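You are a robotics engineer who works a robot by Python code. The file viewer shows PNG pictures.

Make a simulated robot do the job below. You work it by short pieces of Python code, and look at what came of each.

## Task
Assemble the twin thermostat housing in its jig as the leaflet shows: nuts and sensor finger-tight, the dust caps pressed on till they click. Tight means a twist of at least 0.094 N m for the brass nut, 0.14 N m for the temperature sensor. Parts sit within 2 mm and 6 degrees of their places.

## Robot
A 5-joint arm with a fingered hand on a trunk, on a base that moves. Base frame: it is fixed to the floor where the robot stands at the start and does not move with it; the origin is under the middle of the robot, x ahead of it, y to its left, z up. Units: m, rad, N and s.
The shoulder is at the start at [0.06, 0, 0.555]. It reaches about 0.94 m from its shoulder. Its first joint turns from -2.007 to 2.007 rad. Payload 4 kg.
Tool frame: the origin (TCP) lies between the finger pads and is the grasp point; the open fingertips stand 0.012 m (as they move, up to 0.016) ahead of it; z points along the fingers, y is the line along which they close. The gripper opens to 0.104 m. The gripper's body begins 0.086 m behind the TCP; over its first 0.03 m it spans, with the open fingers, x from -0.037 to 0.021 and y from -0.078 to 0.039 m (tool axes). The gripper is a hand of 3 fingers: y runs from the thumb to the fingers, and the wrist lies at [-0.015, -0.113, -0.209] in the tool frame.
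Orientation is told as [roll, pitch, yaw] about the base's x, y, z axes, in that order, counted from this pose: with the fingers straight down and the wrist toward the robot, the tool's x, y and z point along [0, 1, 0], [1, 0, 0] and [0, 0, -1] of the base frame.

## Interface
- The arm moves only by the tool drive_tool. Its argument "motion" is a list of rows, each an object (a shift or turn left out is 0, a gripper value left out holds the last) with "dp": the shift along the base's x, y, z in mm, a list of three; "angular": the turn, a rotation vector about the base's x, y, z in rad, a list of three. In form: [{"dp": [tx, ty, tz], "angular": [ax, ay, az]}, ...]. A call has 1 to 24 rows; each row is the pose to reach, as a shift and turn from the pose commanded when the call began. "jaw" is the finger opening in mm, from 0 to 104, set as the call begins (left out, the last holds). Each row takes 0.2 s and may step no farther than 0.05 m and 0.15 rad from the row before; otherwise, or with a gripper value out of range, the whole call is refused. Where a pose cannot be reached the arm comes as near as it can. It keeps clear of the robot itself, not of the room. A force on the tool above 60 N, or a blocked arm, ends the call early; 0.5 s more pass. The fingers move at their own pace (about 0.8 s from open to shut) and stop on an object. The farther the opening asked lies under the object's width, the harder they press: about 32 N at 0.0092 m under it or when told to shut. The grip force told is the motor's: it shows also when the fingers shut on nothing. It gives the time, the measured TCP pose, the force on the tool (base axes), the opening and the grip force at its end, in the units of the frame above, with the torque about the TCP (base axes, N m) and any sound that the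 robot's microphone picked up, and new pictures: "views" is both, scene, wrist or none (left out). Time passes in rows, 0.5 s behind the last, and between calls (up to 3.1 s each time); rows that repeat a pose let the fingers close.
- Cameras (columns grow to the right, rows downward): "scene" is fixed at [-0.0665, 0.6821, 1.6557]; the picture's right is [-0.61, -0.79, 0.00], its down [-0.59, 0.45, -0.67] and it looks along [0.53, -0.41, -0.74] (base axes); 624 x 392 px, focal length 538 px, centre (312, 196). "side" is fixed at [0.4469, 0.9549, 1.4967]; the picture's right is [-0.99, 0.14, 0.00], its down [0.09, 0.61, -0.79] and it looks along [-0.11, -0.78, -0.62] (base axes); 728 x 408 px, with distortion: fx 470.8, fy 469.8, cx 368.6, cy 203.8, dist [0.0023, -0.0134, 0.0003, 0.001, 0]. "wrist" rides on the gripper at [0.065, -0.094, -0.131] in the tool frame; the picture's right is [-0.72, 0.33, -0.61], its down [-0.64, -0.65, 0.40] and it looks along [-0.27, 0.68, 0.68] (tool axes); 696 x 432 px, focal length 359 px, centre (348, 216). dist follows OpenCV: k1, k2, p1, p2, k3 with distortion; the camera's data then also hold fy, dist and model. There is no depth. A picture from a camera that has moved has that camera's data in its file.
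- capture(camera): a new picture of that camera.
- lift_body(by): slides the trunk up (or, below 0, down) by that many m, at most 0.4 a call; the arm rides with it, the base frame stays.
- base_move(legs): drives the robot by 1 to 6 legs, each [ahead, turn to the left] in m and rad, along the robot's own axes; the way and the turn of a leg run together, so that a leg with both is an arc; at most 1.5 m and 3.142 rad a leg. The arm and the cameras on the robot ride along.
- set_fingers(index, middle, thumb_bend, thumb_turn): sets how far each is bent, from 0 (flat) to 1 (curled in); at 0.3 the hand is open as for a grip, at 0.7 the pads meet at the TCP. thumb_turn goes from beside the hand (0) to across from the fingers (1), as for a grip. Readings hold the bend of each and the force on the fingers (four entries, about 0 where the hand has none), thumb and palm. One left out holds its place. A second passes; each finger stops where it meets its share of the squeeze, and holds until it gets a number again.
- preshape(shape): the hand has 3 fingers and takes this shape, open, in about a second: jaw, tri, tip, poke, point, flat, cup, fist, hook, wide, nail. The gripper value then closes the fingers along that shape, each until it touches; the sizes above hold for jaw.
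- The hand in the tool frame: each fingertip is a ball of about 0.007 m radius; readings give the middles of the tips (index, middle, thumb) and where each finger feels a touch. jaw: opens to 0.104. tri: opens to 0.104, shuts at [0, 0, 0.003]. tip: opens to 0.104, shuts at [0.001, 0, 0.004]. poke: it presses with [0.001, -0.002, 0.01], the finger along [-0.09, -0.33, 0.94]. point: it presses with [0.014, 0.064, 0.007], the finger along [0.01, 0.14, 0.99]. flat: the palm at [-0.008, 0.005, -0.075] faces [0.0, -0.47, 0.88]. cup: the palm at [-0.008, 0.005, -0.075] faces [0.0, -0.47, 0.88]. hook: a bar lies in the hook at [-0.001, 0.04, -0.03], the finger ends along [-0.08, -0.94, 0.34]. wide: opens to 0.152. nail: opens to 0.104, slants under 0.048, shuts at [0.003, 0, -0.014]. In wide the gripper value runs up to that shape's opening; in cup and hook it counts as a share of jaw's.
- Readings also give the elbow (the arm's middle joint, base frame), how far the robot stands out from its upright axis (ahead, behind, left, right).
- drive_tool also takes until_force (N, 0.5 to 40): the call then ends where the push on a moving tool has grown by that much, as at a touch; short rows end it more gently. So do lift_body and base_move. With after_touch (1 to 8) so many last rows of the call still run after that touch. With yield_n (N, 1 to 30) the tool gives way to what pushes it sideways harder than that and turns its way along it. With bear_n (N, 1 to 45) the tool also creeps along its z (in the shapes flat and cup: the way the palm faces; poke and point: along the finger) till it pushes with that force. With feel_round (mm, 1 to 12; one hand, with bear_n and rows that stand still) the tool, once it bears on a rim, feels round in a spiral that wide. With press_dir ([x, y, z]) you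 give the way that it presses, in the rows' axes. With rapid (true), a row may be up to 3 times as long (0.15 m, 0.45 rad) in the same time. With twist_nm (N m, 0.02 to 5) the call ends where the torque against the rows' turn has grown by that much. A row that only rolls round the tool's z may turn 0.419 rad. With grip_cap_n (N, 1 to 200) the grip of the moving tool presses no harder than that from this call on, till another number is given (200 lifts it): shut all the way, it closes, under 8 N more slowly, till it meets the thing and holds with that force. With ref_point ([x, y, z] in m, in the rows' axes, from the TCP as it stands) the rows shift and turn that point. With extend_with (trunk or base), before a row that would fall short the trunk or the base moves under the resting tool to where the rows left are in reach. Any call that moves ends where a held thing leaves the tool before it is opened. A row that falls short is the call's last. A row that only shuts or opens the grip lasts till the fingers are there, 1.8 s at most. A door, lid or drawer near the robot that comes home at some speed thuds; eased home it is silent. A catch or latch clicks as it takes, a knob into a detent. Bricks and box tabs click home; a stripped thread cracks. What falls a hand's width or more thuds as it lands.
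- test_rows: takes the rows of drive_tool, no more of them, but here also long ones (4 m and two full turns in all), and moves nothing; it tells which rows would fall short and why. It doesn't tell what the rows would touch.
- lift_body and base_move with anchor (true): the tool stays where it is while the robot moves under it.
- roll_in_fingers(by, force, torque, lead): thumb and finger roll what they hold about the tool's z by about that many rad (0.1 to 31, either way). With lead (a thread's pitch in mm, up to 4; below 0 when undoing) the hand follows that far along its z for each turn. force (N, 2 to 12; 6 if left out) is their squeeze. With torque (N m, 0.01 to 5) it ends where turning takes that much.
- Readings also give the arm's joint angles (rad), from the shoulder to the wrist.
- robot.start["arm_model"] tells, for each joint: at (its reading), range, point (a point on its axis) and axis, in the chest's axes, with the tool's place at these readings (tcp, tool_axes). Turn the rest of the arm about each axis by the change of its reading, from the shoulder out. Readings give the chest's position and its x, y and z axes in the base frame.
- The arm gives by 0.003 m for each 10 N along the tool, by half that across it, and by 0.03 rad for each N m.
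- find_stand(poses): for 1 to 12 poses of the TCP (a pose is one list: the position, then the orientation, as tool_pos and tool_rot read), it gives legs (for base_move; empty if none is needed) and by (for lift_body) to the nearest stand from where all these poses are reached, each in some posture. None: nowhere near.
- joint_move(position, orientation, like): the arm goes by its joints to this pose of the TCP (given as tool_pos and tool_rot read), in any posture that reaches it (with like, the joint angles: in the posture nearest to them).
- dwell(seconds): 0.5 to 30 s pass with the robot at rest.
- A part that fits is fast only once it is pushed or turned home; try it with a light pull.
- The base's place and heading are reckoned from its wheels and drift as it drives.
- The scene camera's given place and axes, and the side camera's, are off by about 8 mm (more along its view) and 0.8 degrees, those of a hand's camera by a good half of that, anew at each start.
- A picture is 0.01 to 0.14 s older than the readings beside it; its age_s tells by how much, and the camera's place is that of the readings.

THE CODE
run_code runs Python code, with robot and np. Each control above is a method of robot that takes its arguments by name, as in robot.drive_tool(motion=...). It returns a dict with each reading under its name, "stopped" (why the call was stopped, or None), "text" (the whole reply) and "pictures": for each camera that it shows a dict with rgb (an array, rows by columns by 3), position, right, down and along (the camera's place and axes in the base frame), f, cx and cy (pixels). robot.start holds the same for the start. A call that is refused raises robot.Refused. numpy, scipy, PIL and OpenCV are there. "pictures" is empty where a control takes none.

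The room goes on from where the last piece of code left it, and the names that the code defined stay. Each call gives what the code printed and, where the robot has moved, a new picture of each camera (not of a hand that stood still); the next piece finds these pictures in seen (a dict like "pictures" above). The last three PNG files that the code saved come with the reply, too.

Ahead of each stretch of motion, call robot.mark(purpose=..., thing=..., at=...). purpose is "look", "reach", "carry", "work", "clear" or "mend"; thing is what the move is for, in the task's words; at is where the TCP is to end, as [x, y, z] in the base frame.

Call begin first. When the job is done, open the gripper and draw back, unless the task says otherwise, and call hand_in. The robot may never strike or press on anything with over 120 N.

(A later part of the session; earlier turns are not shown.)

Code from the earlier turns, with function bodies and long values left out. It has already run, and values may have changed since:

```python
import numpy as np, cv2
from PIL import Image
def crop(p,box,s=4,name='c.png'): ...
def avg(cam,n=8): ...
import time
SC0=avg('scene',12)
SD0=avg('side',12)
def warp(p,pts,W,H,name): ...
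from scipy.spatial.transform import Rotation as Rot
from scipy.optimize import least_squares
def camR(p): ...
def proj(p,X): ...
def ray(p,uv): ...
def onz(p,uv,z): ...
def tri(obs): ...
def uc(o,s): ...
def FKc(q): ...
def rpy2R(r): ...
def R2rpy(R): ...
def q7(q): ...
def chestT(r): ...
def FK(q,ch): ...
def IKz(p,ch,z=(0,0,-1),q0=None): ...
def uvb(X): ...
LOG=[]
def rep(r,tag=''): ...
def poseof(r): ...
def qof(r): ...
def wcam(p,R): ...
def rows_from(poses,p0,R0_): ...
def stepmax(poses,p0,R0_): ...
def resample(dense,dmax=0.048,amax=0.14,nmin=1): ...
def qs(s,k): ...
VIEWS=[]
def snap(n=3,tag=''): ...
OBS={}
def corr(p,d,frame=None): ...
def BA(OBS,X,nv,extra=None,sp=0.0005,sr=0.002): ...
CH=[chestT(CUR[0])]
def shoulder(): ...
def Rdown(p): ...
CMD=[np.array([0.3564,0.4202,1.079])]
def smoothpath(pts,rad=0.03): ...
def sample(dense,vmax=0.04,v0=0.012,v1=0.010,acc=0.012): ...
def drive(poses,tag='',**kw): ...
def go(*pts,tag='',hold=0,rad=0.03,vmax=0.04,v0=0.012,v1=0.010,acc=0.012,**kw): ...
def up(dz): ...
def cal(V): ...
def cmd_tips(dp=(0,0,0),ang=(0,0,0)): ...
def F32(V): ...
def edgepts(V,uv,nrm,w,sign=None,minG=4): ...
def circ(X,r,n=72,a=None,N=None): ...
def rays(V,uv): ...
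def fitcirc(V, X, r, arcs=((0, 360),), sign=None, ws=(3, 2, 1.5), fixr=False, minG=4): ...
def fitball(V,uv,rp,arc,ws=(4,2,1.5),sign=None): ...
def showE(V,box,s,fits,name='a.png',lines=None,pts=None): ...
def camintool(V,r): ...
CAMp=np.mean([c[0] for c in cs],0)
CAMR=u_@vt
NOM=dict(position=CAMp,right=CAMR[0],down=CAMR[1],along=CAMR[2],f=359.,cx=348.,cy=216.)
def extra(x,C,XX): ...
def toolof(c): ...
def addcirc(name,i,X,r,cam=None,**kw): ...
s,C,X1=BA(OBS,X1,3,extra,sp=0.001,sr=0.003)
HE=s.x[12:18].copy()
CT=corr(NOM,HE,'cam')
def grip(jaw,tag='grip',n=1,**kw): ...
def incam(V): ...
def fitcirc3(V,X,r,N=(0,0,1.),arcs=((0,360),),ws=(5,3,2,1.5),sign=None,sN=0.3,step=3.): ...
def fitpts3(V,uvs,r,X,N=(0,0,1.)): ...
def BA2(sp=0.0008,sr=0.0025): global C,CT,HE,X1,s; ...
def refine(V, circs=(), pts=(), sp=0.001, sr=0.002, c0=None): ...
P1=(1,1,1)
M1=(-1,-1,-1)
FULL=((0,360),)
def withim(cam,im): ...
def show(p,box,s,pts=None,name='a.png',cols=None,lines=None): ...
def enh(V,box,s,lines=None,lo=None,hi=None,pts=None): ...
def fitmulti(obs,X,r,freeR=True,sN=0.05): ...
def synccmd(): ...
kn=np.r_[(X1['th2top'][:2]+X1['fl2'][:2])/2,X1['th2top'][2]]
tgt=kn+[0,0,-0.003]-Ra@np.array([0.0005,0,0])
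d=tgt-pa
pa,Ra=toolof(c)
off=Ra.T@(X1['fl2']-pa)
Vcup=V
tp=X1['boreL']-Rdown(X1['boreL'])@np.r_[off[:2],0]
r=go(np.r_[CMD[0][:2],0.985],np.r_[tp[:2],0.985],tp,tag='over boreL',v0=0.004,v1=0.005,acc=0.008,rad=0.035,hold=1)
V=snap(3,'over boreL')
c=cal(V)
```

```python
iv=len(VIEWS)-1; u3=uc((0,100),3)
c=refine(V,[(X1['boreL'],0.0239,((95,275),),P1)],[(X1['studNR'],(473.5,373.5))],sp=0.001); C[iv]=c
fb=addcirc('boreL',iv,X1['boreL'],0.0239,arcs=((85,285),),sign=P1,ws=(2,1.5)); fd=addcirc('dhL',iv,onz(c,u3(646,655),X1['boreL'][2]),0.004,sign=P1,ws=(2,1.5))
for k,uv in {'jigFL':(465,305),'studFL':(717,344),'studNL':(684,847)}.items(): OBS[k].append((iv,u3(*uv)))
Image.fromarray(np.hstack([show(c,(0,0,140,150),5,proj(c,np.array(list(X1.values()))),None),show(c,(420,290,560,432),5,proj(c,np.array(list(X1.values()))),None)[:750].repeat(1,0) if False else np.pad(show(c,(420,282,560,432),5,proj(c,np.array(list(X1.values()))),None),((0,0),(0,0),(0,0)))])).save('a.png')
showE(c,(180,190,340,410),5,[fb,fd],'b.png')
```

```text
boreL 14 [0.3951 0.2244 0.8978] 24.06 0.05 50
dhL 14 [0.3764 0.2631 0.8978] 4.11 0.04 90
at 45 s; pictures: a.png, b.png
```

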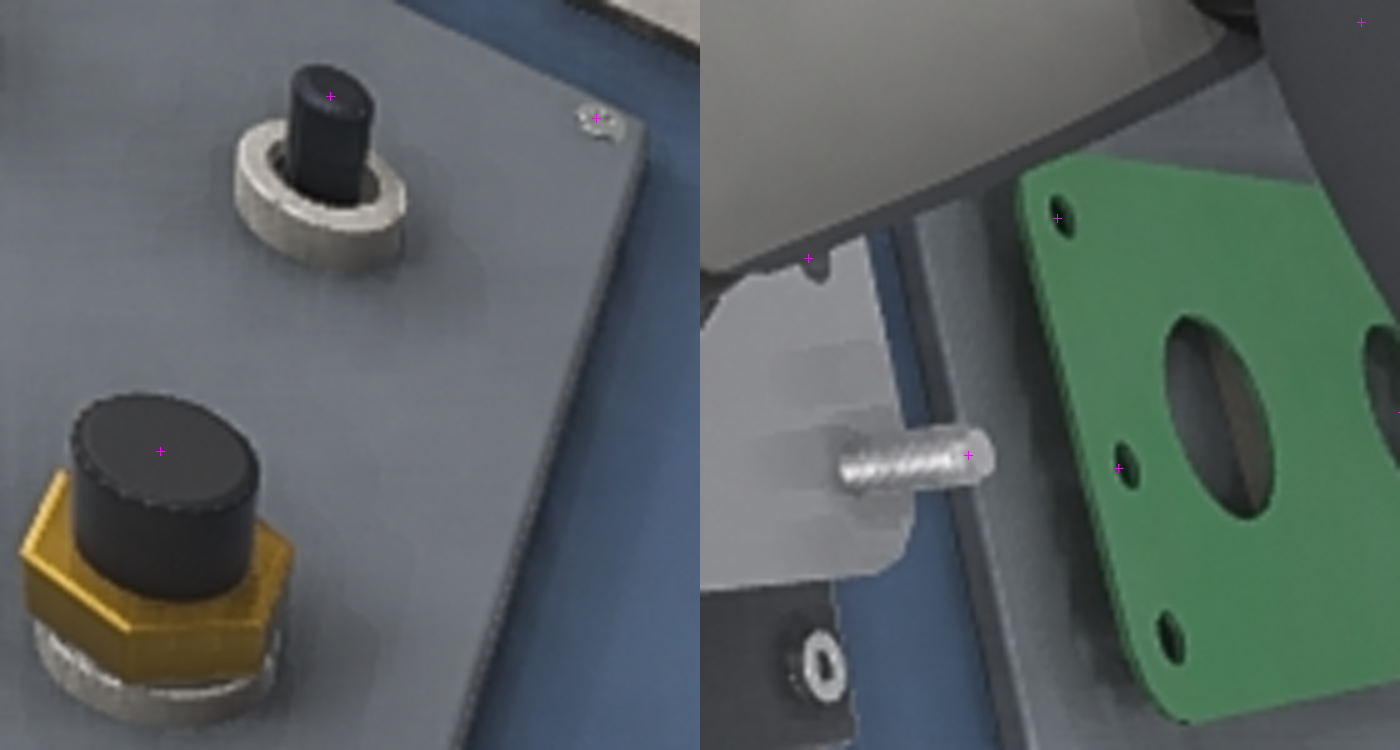

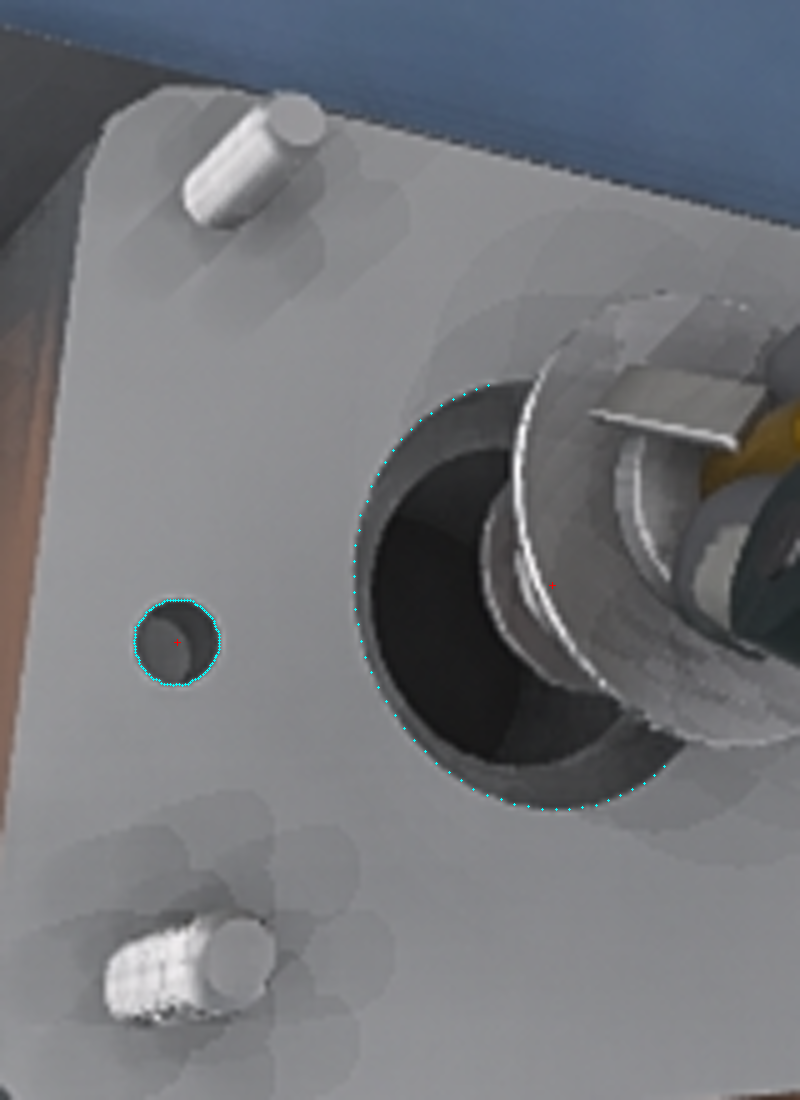

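```python
ua=uc((0,0),5); ub=lambda u,v: uc((420,282),5)(u-700,v); u5=uc((180,190),5)
for k,uv in {'dw1top':ua(332,91),'t1a':ua(598,120),'senstop':ua(166,449),'gFL':ub(1062,217),'gdL':ub(1127,465),'studNR':ub(979,452)}.items(): OBS[k].append((iv,uv))
for k,uv in {'studFL':u5(297,119),'studNL':u5(241,961)}.items(): OBS[k]=[o for o in OBS[k] if o[0]!=iv]+[(iv,uv)]
OBS['studNR'].append((9,uc((200,220),5)(868,760)))
C[9]=refine(VIEWS[9],[(X1['boreL'],0.0239,FULL,P1),(X1['boreR'],0.0239,((60,280),),P1)]); addcirc('boreL',9,X1['boreL'],0.0239,sign=P1);addcirc('boreR',9,X1['boreR'],0.0239,arcs=((60,280),),sign=P1)
for k in ('studFL','studNL','studFR','studNR'): OBS[k]=[o for o in OBS[k] if o[0] not in('scene','side')]
def prior_cam(V):
    # nominal camera pose from a blend of the camera reading, the tool reading and the joints
    if 'prior' in V: return V['prior']
    r=V['r']; pj,Rj,_=FK(qof(r),V.get('ch',CH[0])); pt,Rt=poseof(r); Rc=camR(V).T@CAMR; pc=V['position']-Rc@CAMp
    p=0.5*pj+0.25*pt+0.25*pc+V.get('bias',np.zeros(3)); R=Rot.from_matrix([Rj,Rt,Rc]).mean([.5,.25,.25]).as_matrix(); q=dict(V); q.update(wcam(p,R)); V['prior']=q; return q
def cal(V): F32(V); return corr(prior_cam(V),HE,'cam')
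GROUPS=[('t1a','t1b','t1c','t1d'),('w1','w2','w3'),('n1','n2','n3','n4'),('dhL','dhR','boreL','boreR'),('studFL','studNL','studFR','studNR')]
def BA3(sp=0.0007,sr=0.0015,verbose=True):
    global HE,CT,SOL
    names=[k for k in OBS if len(OBS[k])>=2 or k.startswith('stud')]; vs=sorted({v for k in names for v,uv in OBS[k] if not isinstance(v,str)}); nv=len(vs)
    by={c:([i for i,k in enumerate(names) for v,uv in OBS[k] if v==c],np.array([uv for k in names for v,uv in OBS[k] if v==c])) for c in ['scene','side']+vs}
    def unpack(x):
        od=x[18:21]; Rz=Rot.from_rotvec([0,0,od[2]]).as_matrix()
        def fix(p,d):
            q=corr(p,d); q['position']=Rz@q['position']+[od[0],od[1],0]
            for a in('right','down','along'): q[a]=Rz@q[a]
            return q
        CC={'scene':fix(SC0,x[0:6]),'side':fix(SD0,x[6:12])}
        for j,i in enumerate(vs): CC[i]=corr(corr(prior_cam(VIEWS[i]),x[21+6*j:27+6*j]),x[12:18],'cam')
        return CC,x[21+6*nv:].reshape(-1,3)
    def f(x):
        CC,A=unpack(x); XX=dict(zip(names,A))
        res=[((proj(CC[c],A[by[c][0]])-by[c][1])/0.3).ravel() for c in CC]
        res+= [x[0:12]/np.tile([.008]*3+[.012]*3,2), x[12:18]/np.array([.004]*3+[.007]*3), x[18:21]/np.array([.02,.02,.03]), x[21:21+6*nv]/np.tile([sp]*3+[sr]*3,nv)]
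        for g in GROUPS:
            z=np.array([XX[k][2] for k in g if k in XX]); res.append((z-z.mean())/0.0001)
        res.append(extra(x,CC,XX)); return np.concatenate(res)
    x0=np.r_[s.x[:21],np.zeros(6*nv),np.array([X1[k] for k in names]).ravel()]
    SOL=least_squares(f,x0,loss='soft_l1',x_scale=0.001,ftol=1e-6); CC,A=unpack(SOL.x); C.update(CC); X1.update(zip(names,A)); HE=SOL.x[12:18].copy(); CT=corr(NOM,HE,'cam')
    if verbose:
        print('cost',round(SOL.cost,1),'HE',HE); print({i:np.round(SOL.x[21+6*j:27+6*j]*1e3,1).tolist() for j,i in enumerate(vs)})
t0=time.time(); BA3(); print(time.time()-t0)
for k in X1:
    if any(v==iv for v,uv in OBS[k]) or k.startswith('stud') or k in('dhR','boreR'): print(k,X1[k],[np.round(proj(C[v],X1[k])[0]-uv,1) for v,uv in OBS[k]])
cc=refine(Vcup,[(X1['fl2'],0.0233,((30,250),),None)],[(X1['t1d'],uc((200,180),4)(331,147))],sp=0.001); p_,R_=toolof(cc); off=R_.T@(X1['fl2']-p_)
pa,Ra=toolof(C[iv]); print(off,pa,CMD[0],pa+Ra@off-X1['boreL'])
```

```text
boreL 9 [0.395  0.2245 0.8978] 23.94 0.04 90
boreR 9 [0.4166 0.1355 0.8978] 23.92 0.05 55
cost 54.2 HE [-0.0027  0.0028  0.0003 -0.0034 -0.0047  0.004 ]
{0: [-0.8, 0.9, 0.4, -0.1, -0.8, 0.1], 1: [-0.3, 0.1, -0.6, 0.1, -0.1, -0.3], 2: [0.1, -0.4, 0.1, -0.1, 0.6, 0.3], 5: [-0.0, 0.1, -0.2, 0.4, 0.1, -1.2], 9: [0.1, 0.5, 0.1, 0.2, -0.0, 1.0], 10: [-0.1, -0.1, -0.1, -0.0, 0.1, -0.2], 11: [0.6, -0.4, 0.5, -0.3, -0.2, 0.1], 14: [0.2, -0.5, -0.3, -0.1, -0.1, 0.5]}
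7.90822172164917
t1a [0.5649 0.3856 0.8569] [array([ 0.2, -0.2]), array([ 0.3, -0.2]), array([0. , 0.1]), array([-0.5, -0.1]), array([ 0.1, -0.2])]
dw1top [0.5216 0.3995 0.8768] [array([-0.1,  0.2]), array([-0.3, -0.1]), array([-0. , -0.3]), array([ 0. , -0.1]), array([0.2, 0.1]), array([-0.1,  0.3])]
senstop [0.4541 0.3809 0.8909] [array([0.1, 0.3]), array([-0.1, -0.1]), array([ 0.2, -0.1]), array([-0.,  0.])]
studFL [0.4215 0.2756 0.921 ] [array([-0.,  0.])]
studNL [0.346 0.257 0.921] [array([-0.,  0.])]
studFR [0.463  0.1051 0.921 ] [array([-0., -0.])]
studNR [0.3877 0.0865 0.921 ] [array([-0. ,  0.1]), array([0. , 0.1]), array([ 0. , -0.2])]
dhL [0.3755 0.264  0.8987] [array([0.1, 0.1]), array([0., 0.]), array([ 0., -0.])]
dhR [0.4174 0.0926 0.8987] [array([-0.1,  0. ]), array([-0.1, -0. ]), array([0., 0.])]
boreL [0.3943 0.2252 0.8987] [array([ 0., -0.]), array([0. , 0.2]), array([0.1, 0. ]), array([ 0., -0.]), array([ 0.1, -0.1]), array([-0.1,  0.1])]
boreR [0.4161 0.1358 0.8987] [array([ 0., -0.]), array([-0. ,  0.1]), array([0.1, 0.1]), array([-0., -0.]), array([0.1, 0. ])]
jigFL [0.4415 0.3108 0.8619] [array([0.1, 0.3]), array([-0. , -0.1]), array([ 0. , -0.1])]
gFL [ 0.4637 -0.0227  0.8715] [array([ 0.1, -0.1]), array([0.2, 0.2]), array([ 0. , -0.1])]
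gdL [ 0.4174 -0.0342  0.8715] [array([-0. , -0.1]), array([ 0.1, -0.3]), array([ 0., -0.]), array([-0.2,  0. ])]
[ 0.0003 -0.0003  0.0189] [0.3954 0.2245 0.9494] [0.3953 0.2241 0.9485] [ 0.0009 -0.0004  0.0318]
at 45 s; pictures: none, as the robot has not moved
```

```python
d=X1['boreL']-(pa+Ra@off); p=CMD[0].copy()
r=go(p+[d[0],d[1],-0.01],p+[d[0],d[1],d[2]-0.0075],tag='seat th2',vmax=0.005,v0=0.005,v1=0.002,acc=0.0007,until_force=3.5); print(CMD[0],p[2]+d[2])
V=snap(2,'th2 seated'); crop(V,(240,220,400,380),5,'a.png');
```

```text
seat th2 | clock=47.3 pos=[0.393, 0.2243, 0.9117] rot=[0.001, 0.0, -0.288] force=[-0.2, -0.5, 2.2] torque=[0.0, 0.02, -0.05] gap=0.0058 grip=10.2  
    touch: [[0.0, 0.0056, 0.0036], -, [0.0014, -0.0067, 0.0026]]
    joints allow a turn about the tool's z of: [0.0, 0.0]
[0.3944 0.2245 0.9092] 0.9166907853987164
at 47 s; pictures: scene, wrist, side, a.png
```

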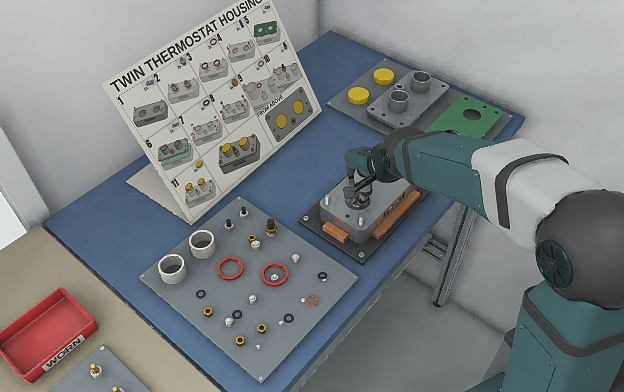

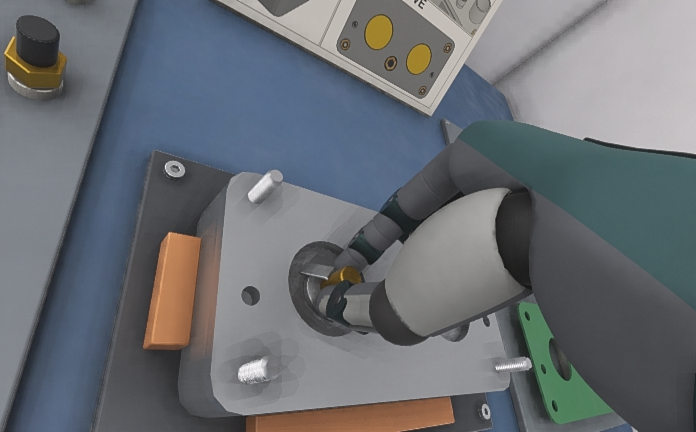

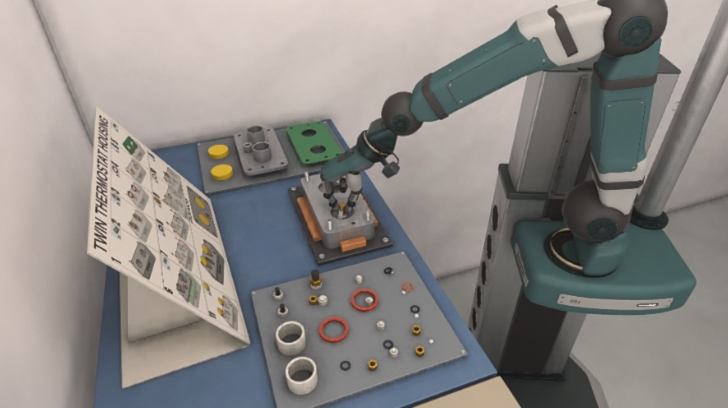

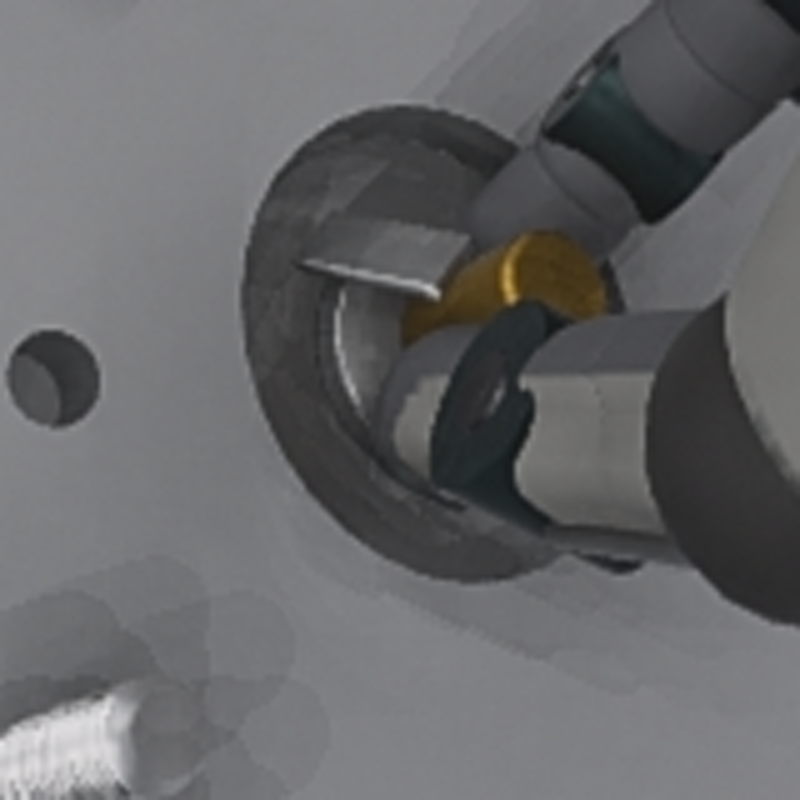

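```python
RED=(1,-1,-1); NRED=(-1,1,1)
for k in ('or1','or2'):
    fo=fitcirc(C[0],X1[k],0.023,arcs=((-80,80),),sign=NRED); fi=fitcirc(C[0],X1[k],0.018,arcs=((100,260),),sign=RED); print(k,X1[k],fo['X'],fo['r'],fi['X'],fi['r'])
robot.mark(purpose='clear',thing='thermostat',at=list(map(float,up(0.05))))
r=grip(22,'release')
robot.mark(purpose='reach',thing='sealing ring',at=list(map(float,X1['or1'])))
tp=X1['or1'].copy(); tp[2]=0.90
r=go(np.r_[CMD[0][:2],0.955],np.r_[tp[:2],0.955],tp,tag='hover or1',jaw=58,v0=0.008,v1=0.005,hold=1); print(CMD[0],r['fingertips'])
V=snap(3,'or1'); c=cal(V)
show(c,(100,100,460,432),3.5,proj(c,np.array(list(X1.values()))),'a.png');
```

```text
or1 [0.4284 0.4858 0.8611] [0.4291 0.4846 0.8611] 0.023907238045854276 [0.4292 0.4846 0.8611] 0.018632946220528357
or2 [0.3714 0.4288 0.8607] [0.3721 0.4279 0.8607] 0.023933103563749662 [0.3724 0.4279 0.8607] 0.01853034908531724
release | clock=48.8 pos=[0.3946, 0.2246, 0.9094] rot=[0.001, 0.0, -0.288] force=[0.0, -0.9, -0.1] torque=[-0.01, -0.02, 0.02] gap=0.0208 grip=0.1  
    mean force: [-0.21, -0.05, 0.82]
    joints allow a turn about the tool's z of: [0.0, 0.0]
   tips [[-0.0003, 0.0172, 0.0045], [-0.0092, -0.0036, -0.0477], [0.0003, -0.019, 0.0028]] ff [0.1, 0.0, 0.1, 0.1, 0.1, 0.0]
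hover or1 | clock=51.7 pos=[0.4286, 0.4873, 0.8998] rot=[0.002, -0.002, 0.246] force=[-0.1, -0.3, 0.1] torque=[-0.01, 0.01, 0.02] gap=0.0581 grip=0.1  
    joints allow a turn about the tool's z of: [0.0, 0.0]
[0.4284 0.4858 0.9   ] [[0.0006, 0.0366, 0.0045], [-0.008, -0.0033, -0.0472], [0.0, -0.0374, 0.0034]]
at 52 s; pictures: scene, wrist, side, a.png
```

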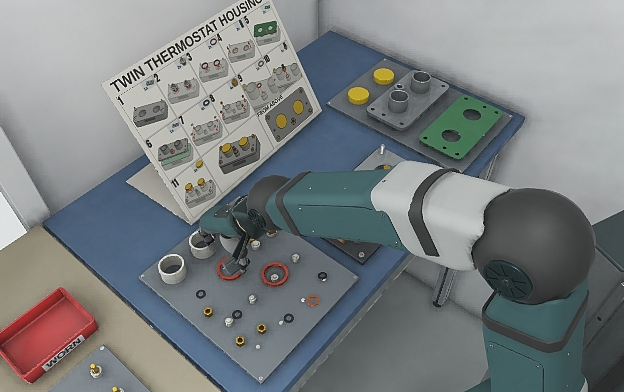

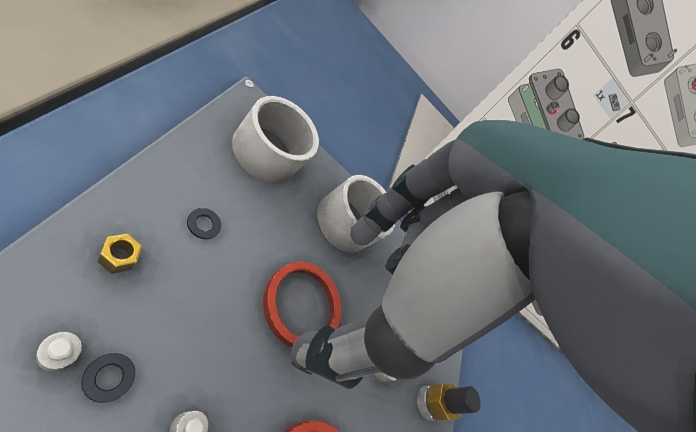

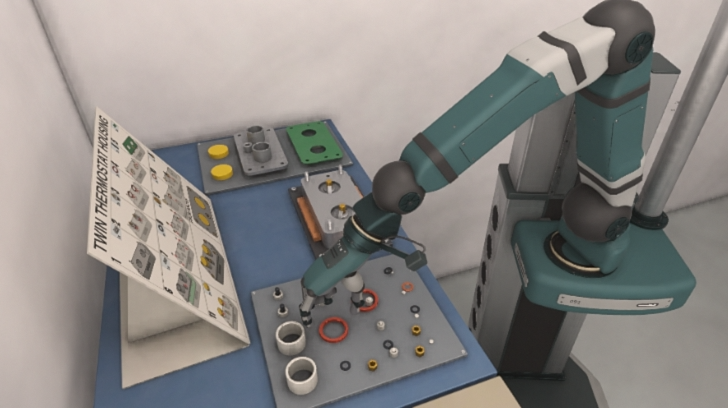

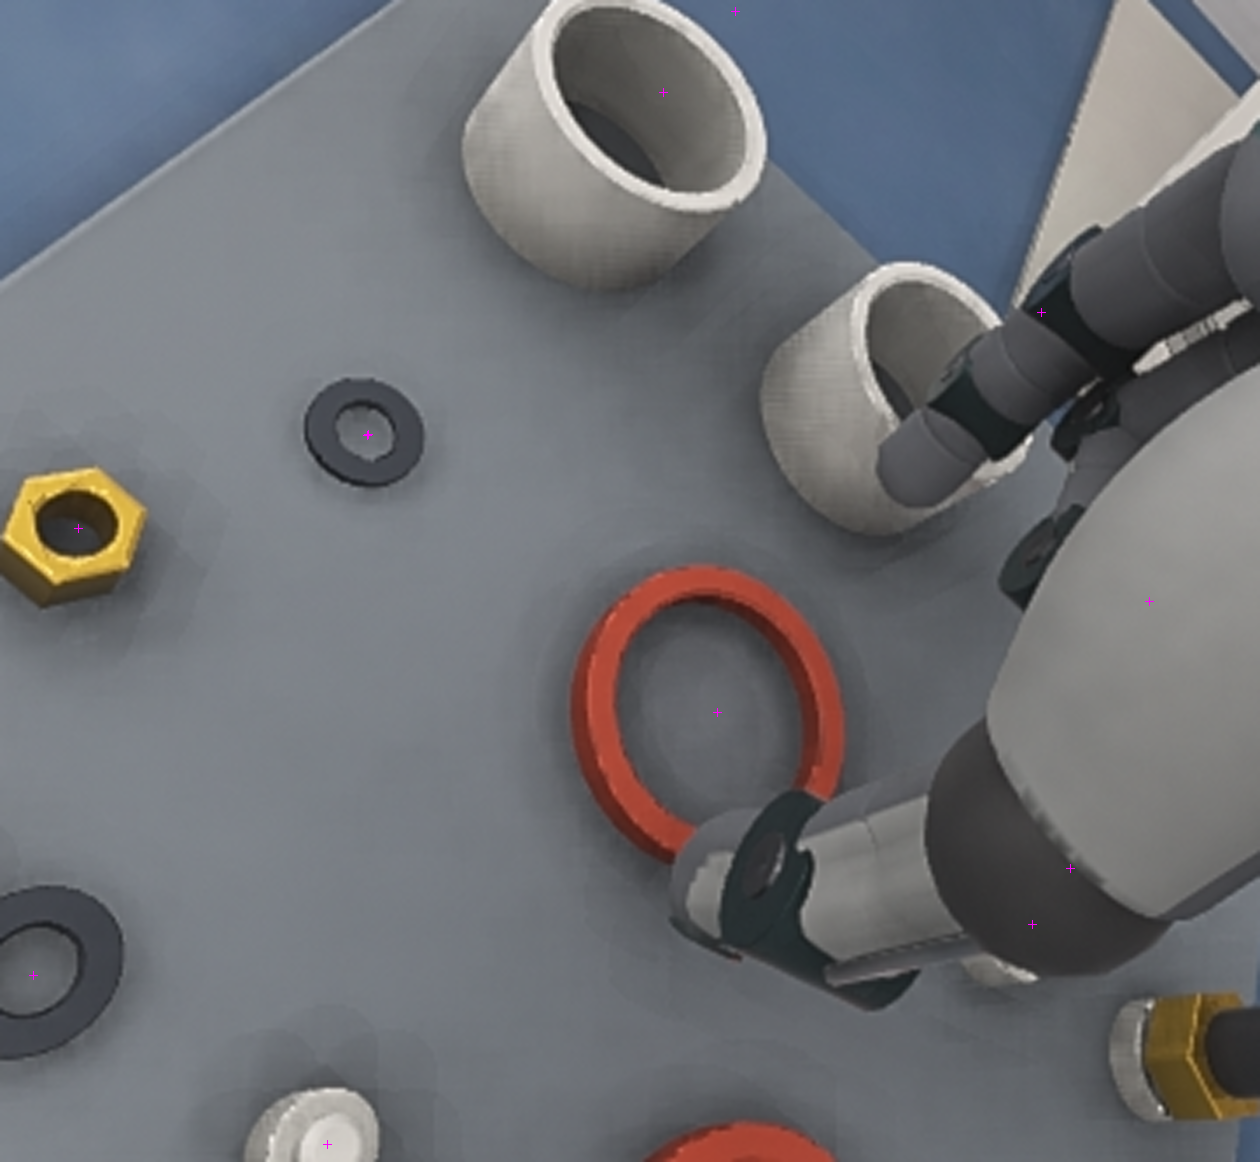

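```python
iv=len(VIEWS)-1; C[iv]=c; ua=uc((100,100),3.5)
for k in ('w2i',): pass
addcirc('w1i',iv,X1['w1i'],0.0042,sign=M1); OBS['t1d'].append((iv,(249.3,83.3))); addcirc('n1',iv,X1['n1'],0.0045,sign=P1,arcs=((90,270),))
OBS['n1'][-1]=(iv,ua(77,523))
def ringfit(cam,X,ro,ri,top=True,a=70,so=None,si=None,lim=None):
    o=fitcirc(cam,X,ro,arcs=((-a,a),) if top else ((180-a,180+a),),sign=so,ws=(3,2,1.5)); i=fitcirc(cam,X,ri,arcs=((180-a,180+a),) if top else ((-a,a),),sign=si,ws=(3,2,1.5))
    Q=[cam['position']+rays(cam,e['E'])*((X[2]-cam['position'][2])/rays(cam,e['E'])[:,2])[:,None] for e in (o,i)]
    f=lambda x:np.r_[np.linalg.norm(Q[0][:,:2]*1e3-x[:2],axis=1)-x[2],np.linalg.norm(Q[1][:,:2]*1e3-x[:2],axis=1)-x[3]]
    so_=least_squares(f,[X[0]*1e3,X[1]*1e3,ro*1e3,ri*1e3],loss='cauchy',f_scale=.15); Xn=np.r_[so_.x[:2]*1e-3,X[2]]
    return dict(X=Xn,ro=so_.x[2],ri=so_.x[3],E=np.vstack([o['E'],i['E']]),uv=proj(cam,Xn)[0],mad=np.median(abs(so_.fun)))
for i in (0,iv):
    ft=ringfit(C[i],X1['or1']+[0,0,0.001],0.0233,0.018,True,85,NRED,RED); fb=ringfit(C[i],X1['or1']-[0,0,0.0045],0.0233,0.018,False,85,NRED,RED)
    print(i,ft['X'],ft['ro'],ft['ri'],ft['mad'],fb['X'],fb['ro'],fb['ri'],fb['mad'])
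    OBS.setdefault('or1t',[]).append((i,ft['uv'])); OBS.setdefault('or1b',[]).append((i,fb['uv']))
X1['or1t']=ft['X'];X1['or1b']=fb['X']
BA3()
for k in ('or1t','or1b','w1','w1i','n1','t1d'): print(k,X1[k],[np.round(proj(C[v],X1[k])[0]-uv,1) for v,uv in OBS[k]])
pa,Ra=toolof(C[iv]); print(pa,CMD[0])
SDx=avg('side',3); sd=withim('side',SDx)
G=[proj(sd,np.array([pa+Ra@[0.002,y,z] for z in (-0.08,0.01)])) for y in (0.03,0.04,0.05,0.06)]+[proj(sd,np.array([pa+Ra@[0.002,y,z] for y in (0.02,0.07)])) for z in (0,-0.01,-0.02,-0.03,-0.04)]
show(sd,(280,260,380,350),11,proj(sd,pa+np.array(r['fingertips'])@Ra.T),'a.png',lines=G)
showE(C[iv],(250,250,360,360),7,[ft,fb],'b.png')
```

```text
w1i 16 [0.4149 0.5523 0.8574] 4.06 0.09 90
n1 16 [0.3739 0.5597 0.8667] 4.23 0.04 45
0 [0.4285 0.4846 0.8621] 23.843622936777624 18.39933926423722 0.0980256358813314 [0.4297 0.485  0.8566] 24.024136353329645 18.441917921215804 0.0798315593585528
16 [0.4288 0.4855 0.8621] 23.60552004282362 18.686765168651874 0.0791798227951368 [0.429  0.4855 0.8566] 23.554014704595257 19.04095851406319 0.06405163577431594
cost 56.1 HE [-0.0027  0.0028  0.0003 -0.0033 -0.0048  0.0039]
{0: [-0.7, 1.0, 0.4, -0.1, -0.7, 0.1], 1: [-0.2, 0.1, -0.6, 0.2, -0.2, -0.2], 2: [0.2, -0.3, 0.1, -0.0, 0.6, 0.4], 5: [-0.0, 0.2, -0.2, 0.4, 0.1, -1.2], 9: [0.1, 0.6, 0.1, 0.2, -0.0, 1.0], 10: [-0.1, -0.1, -0.1, -0.0, 0.1, -0.2], 11: [0.7, -0.3, 0.5, -0.3, -0.3, 0.2], 14: [0.2, -0.5, -0.3, -0.0, -0.1, 0.5], 16: [-0.1, -0.3, -0.0, -0.3, -0.1, -0.3]}
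or1t [0.4292 0.4848 0.8612] [array([ 0.1, -0.2]), array([-0. ,  0.1])]
or1b [0.4299 0.4848 0.8552] [array([-0.1,  0.5]), array([ 0.1, -0.2])]
w1 [0.4149 0.552  0.8578] [array([ 0.1, -0. ]), array([-0. , -0.3]), array([-0.3,  0.2]), array([ 0. , -0.1]), array([ 0., -0.])]
w1i [0.4148 0.552  0.8573] [array([0.1, 0. ]), array([-0. , -0.1]), array([0. , 0.1]), array([ 0., -0.]), array([-0., -0.])]
n1 [0.3737 0.5593 0.8667] [array([-0.1, -0.2]), array([ 0.1, -0.1]), array([ 0. , -0.1]), array([-0. ,  0.1])]
t1d [0.509  0.6171 0.8569] [array([-0.1, -0.4]), array([ 0. , -0.2]), array([0., 0.]), array([-0.,  0.]), array([-0.2,  0. ]), array([0.1, 0.1])]
[0.4282 0.4872 0.9003] [0.4284 0.4858 0.9   ]
at 52 s; pictures: a.png, b.png
```

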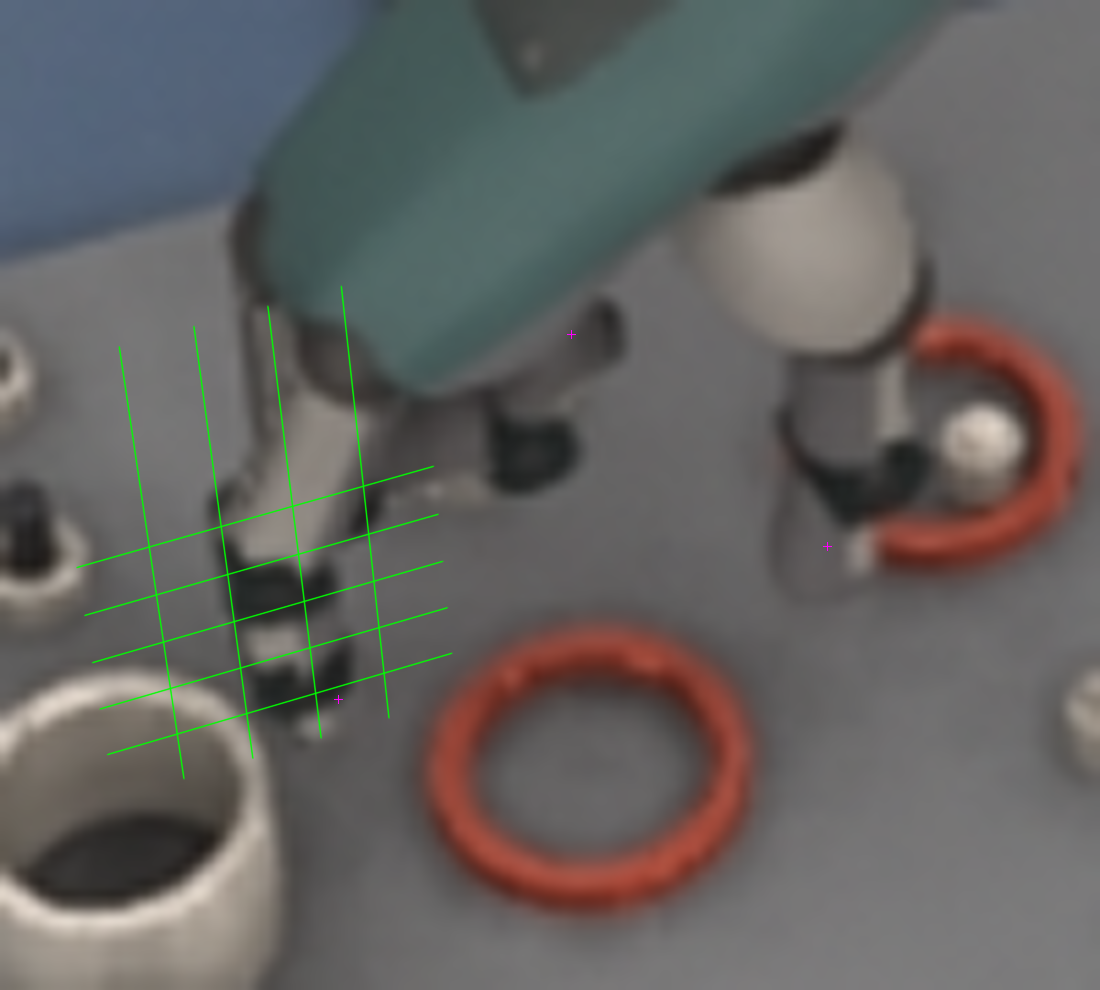

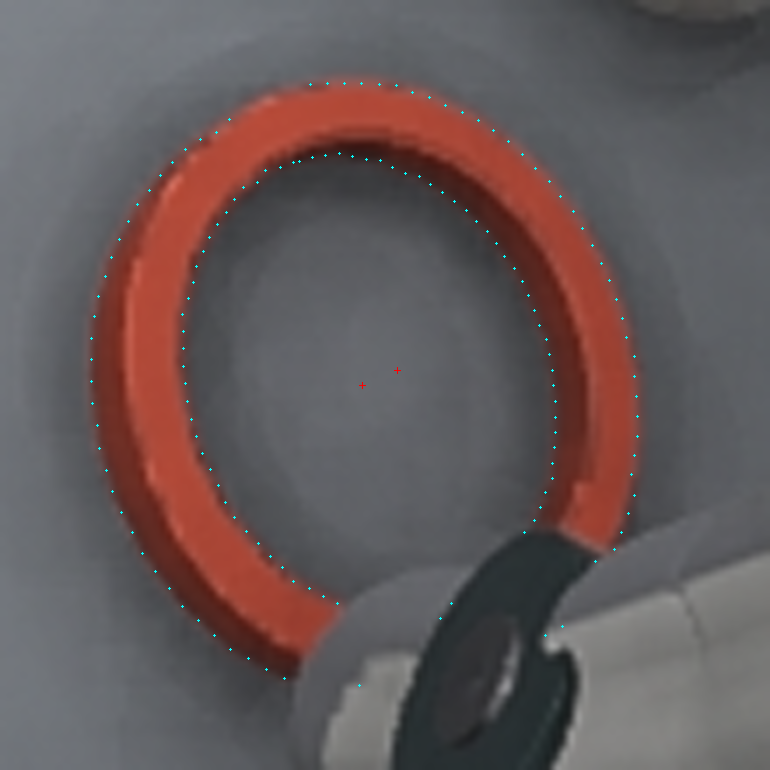

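```python
ring=np.array([0.4290,0.4852,0.8618]); tgt=ring-Ra@np.array([0.0003,0.001,0]); tgt[2]=0.8655; d=tgt-pa; p=CMD[0].copy(); print(d)
r=go(p+[d[0],d[1],-0.006],p+d,tag='touch',vmax=0.005,v0=0.005,v1=0.0012,acc=0.0006,until_force=2,jaw=52); print(r['fingertips'],r['finger forces'])
print(synccmd(),CMD[0],FK(qof(r),CH[0])[0])
V=snap(3,'or1 touch'); 
c=refine(V,[(X1['w1i'],0.00412,FULL,M1),(X1['w1'],0.0084,((-90,90),),P1),(X1['or1t']+[0,0,0],0.0237,((-80,-20),),NRED)][:2],[]); pa,Ra=toolof(c); print(pa,R2rpy(Ra),c['res'],Ra.T@(ring-pa))
show(c,(240,200,420,380),5,None,'a.png',lines=[proj(c,circ(ring,0.0235))]);
```

```text
[-0.0001 -0.0026 -0.0348]
touch | clock=54.1 pos=[0.4281, 0.4834, 0.8701] rot=[0.0, -0.002, 0.243] force=[0.7, -0.2, 0.2] torque=[-0.03, 0.0, 0.0] gap=0.0519 grip=0.0 STOP: stopped in row 10: the force on the tool changed by as much as was asked; the commanded pose now lies on the row's line, as far along as the tool got
    joints allow a turn about the tool's z of: [0.0, 0.0]
    stopped in row 10: the force on the tool changed by as much as was asked; the commanded pose now lies on the row's line, as far along as the tool got
[[-0.0004, 0.0328, 0.0036], [-0.008, -0.0033, -0.0472], [-0.0001, -0.0337, 0.0027]] [0.0, 0.0, 0.1, 0.1, 0.0, 0.0]
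[0.4276 0.4829 0.8695] [0.4281 0.4834 0.8701] [0.4272 0.4838 0.8707]
[0.4278 0.4829 0.8694] [-0.001  -0.0016  0.2431] 0.3817866814807807 [0.002  0.0017 0.0076]
at 54 s; pictures: scene, wrist, side, a.png
```

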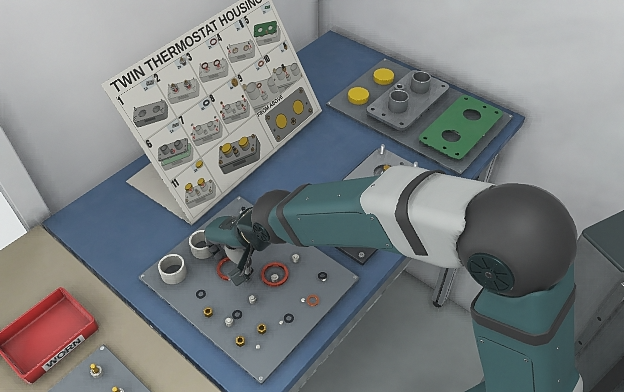

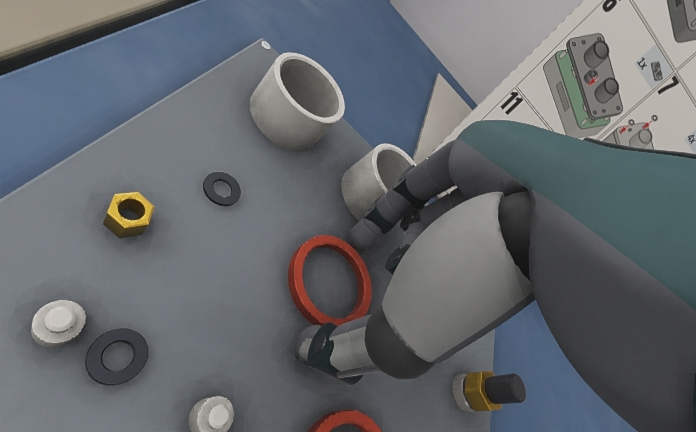

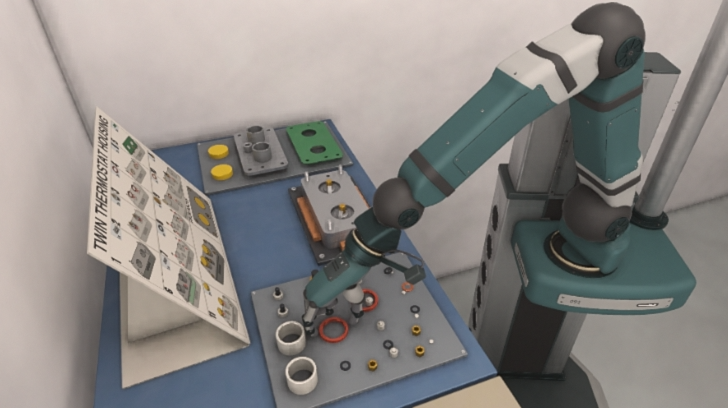

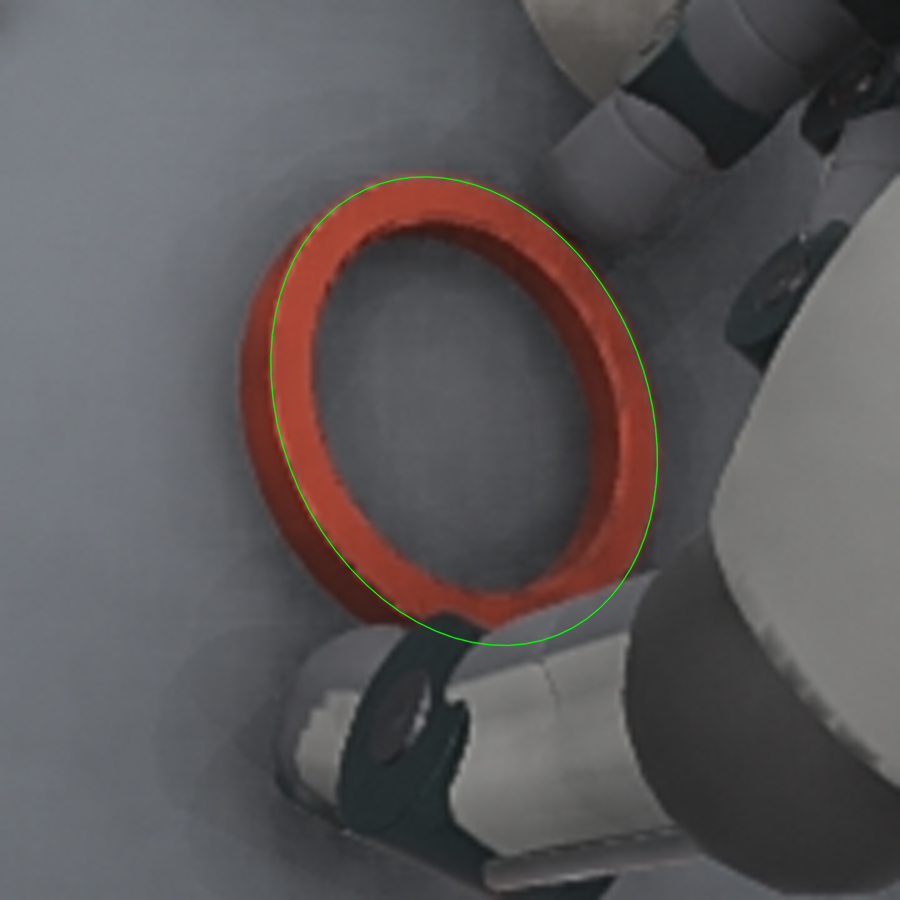

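```python
CMD[0]=np.array([0.4276,0.4829,0.8695]); CMD[1]=Rdown(CMD[0])
p=CMD[0]+Ra@np.array([0.0017,0.0005,0.0012])
r=drive([(p,Rdown(p))]*2,'ease'); print(r['finger forces'])
V=snap(2,'or1 open'); c=refine(V,[(X1['w1i'],0.00412,FULL,M1),(X1['w1'],0.0084,((-90,90),),P1),(ring,0.0236,((-80,60),),NRED)],[]); pa,Ra=toolof(c); print(pa,R2rpy(Ra),c['res'],Ra.T@(ring-pa))
r=grip(0,n=3,grip_cap_n=4)
V=snap(3,'or1 held'); crop(V,(240,200,420,380),5,'a.png');
```

```text
ease | clock=54.8 pos=[0.4266, 0.4848, 0.8698] rot=[0.001, -0.001, 0.244] force=[-0.6, -1.0, 2.2] torque=[0.01, -0.04, 0.01] gap=0.0519 grip=0.0  
    touch: [[0.0032, 0.0353, 0.0116], -, [0.003, -0.0381, 0.0124]]
    joints allow a turn about the tool's z of: [0.0, 0.0]
[2.4, 0.1, 0.0, 0.1, 0.7, 0.1]
[0.4281 0.485  0.8688] [ 0.0001 -0.0019  0.2503] 0.3725623188165781 [-0.      0.0009  0.007 ]
grip | clock=56.4 pos=[0.4264, 0.4848, 0.8703] rot=[0.001, -0.001, 0.244] force=[0.0, -0.5, 3.4] torque=[0.01, 0.09, -0.02] gap=0.0424 grip=4.0  
    mean force: [0.55, -0.1, 2.95]
    touch: [[0.0008, 0.0227, 0.0065], -, [0.0012, -0.0261, 0.0073]]
    joints allow a turn about the tool's z of: [0.0, 0.0]
   tips [[0.0, 0.0283, 0.0039], [-0.0097, -0.0029, -0.0535], [0.0, -0.0299, 0.0026]] ff [3.5, 0.0, 0.1, 0.0, 6.0, 0.1]
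at 56 s; pictures: scene, wrist, side, a.png
```

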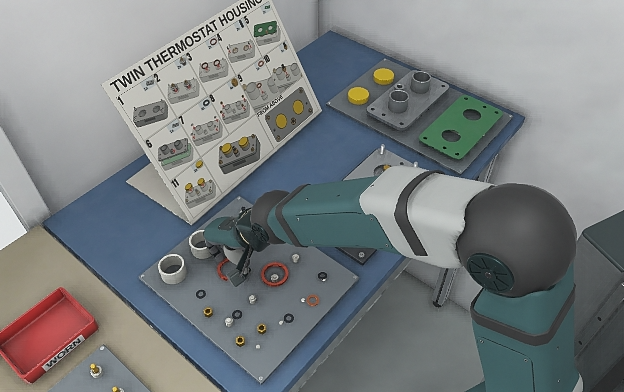

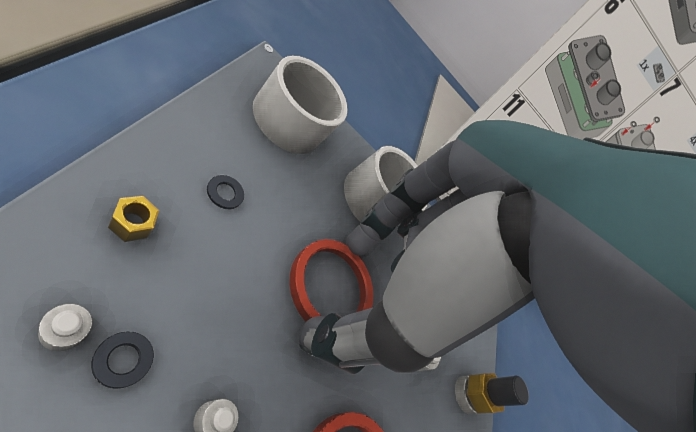

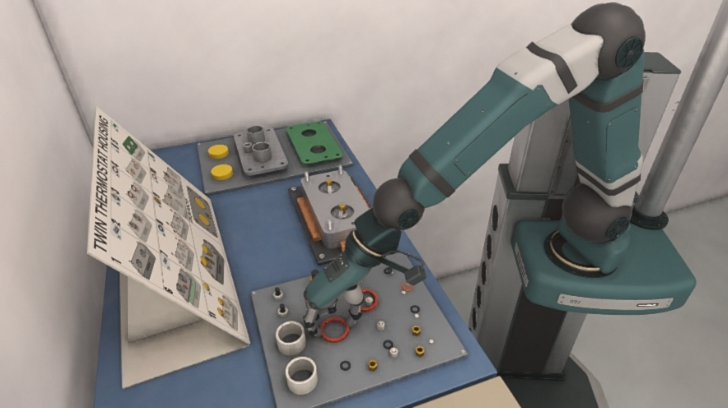

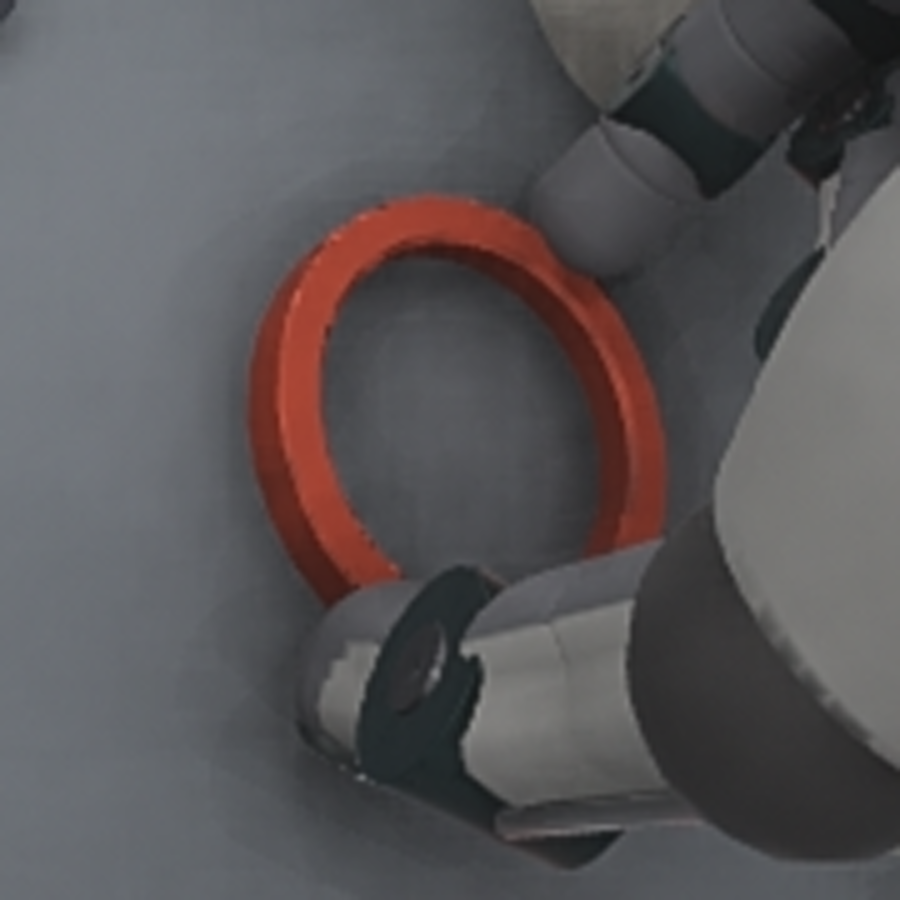

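```python
Vring0=V
robot.mark(purpose='carry',thing='sealing ring',at=[0.416,0.136,0.911])
r=go(up(0.04),tag='lift',vmax=0.016,v0=0.003,v1=0.012,acc=0.005); print(r['fingertips'],r['finger forces'])
V=snap(3,'or1 lifted'); Image.fromarray(np.hstack([crop(Vring0,(270,220,400,380),5,'a.png'),crop(V,(270,220,400,380),5,'a.png')])).save('a.png')
```

```text
lift | clock=57.5 pos=[0.4265, 0.4847, 0.8832] rot=[0.001, -0.001, 0.244] force=[0.1, 0.5, 0.3] torque=[0.0, -0.02, -0.01] gap=0.0256 grip=0.1 STOP: stopped in row 4: the held thing left the tool; the commanded pose is now the measured one
    joints allow a turn about the tool's z of: [0.0, 0.0]
    stopped in row 4: the held thing left the tool; the commanded pose is now the measured one
[[0.0006, 0.0193, 0.004], [-0.0091, -0.0043, -0.0472], [0.0004, -0.0213, 0.0028]] [0.0, 0.0, 0.0, 0.1, 0.0, 0.0]
at 58 s; pictures: scene, wrist, side, a.png
```

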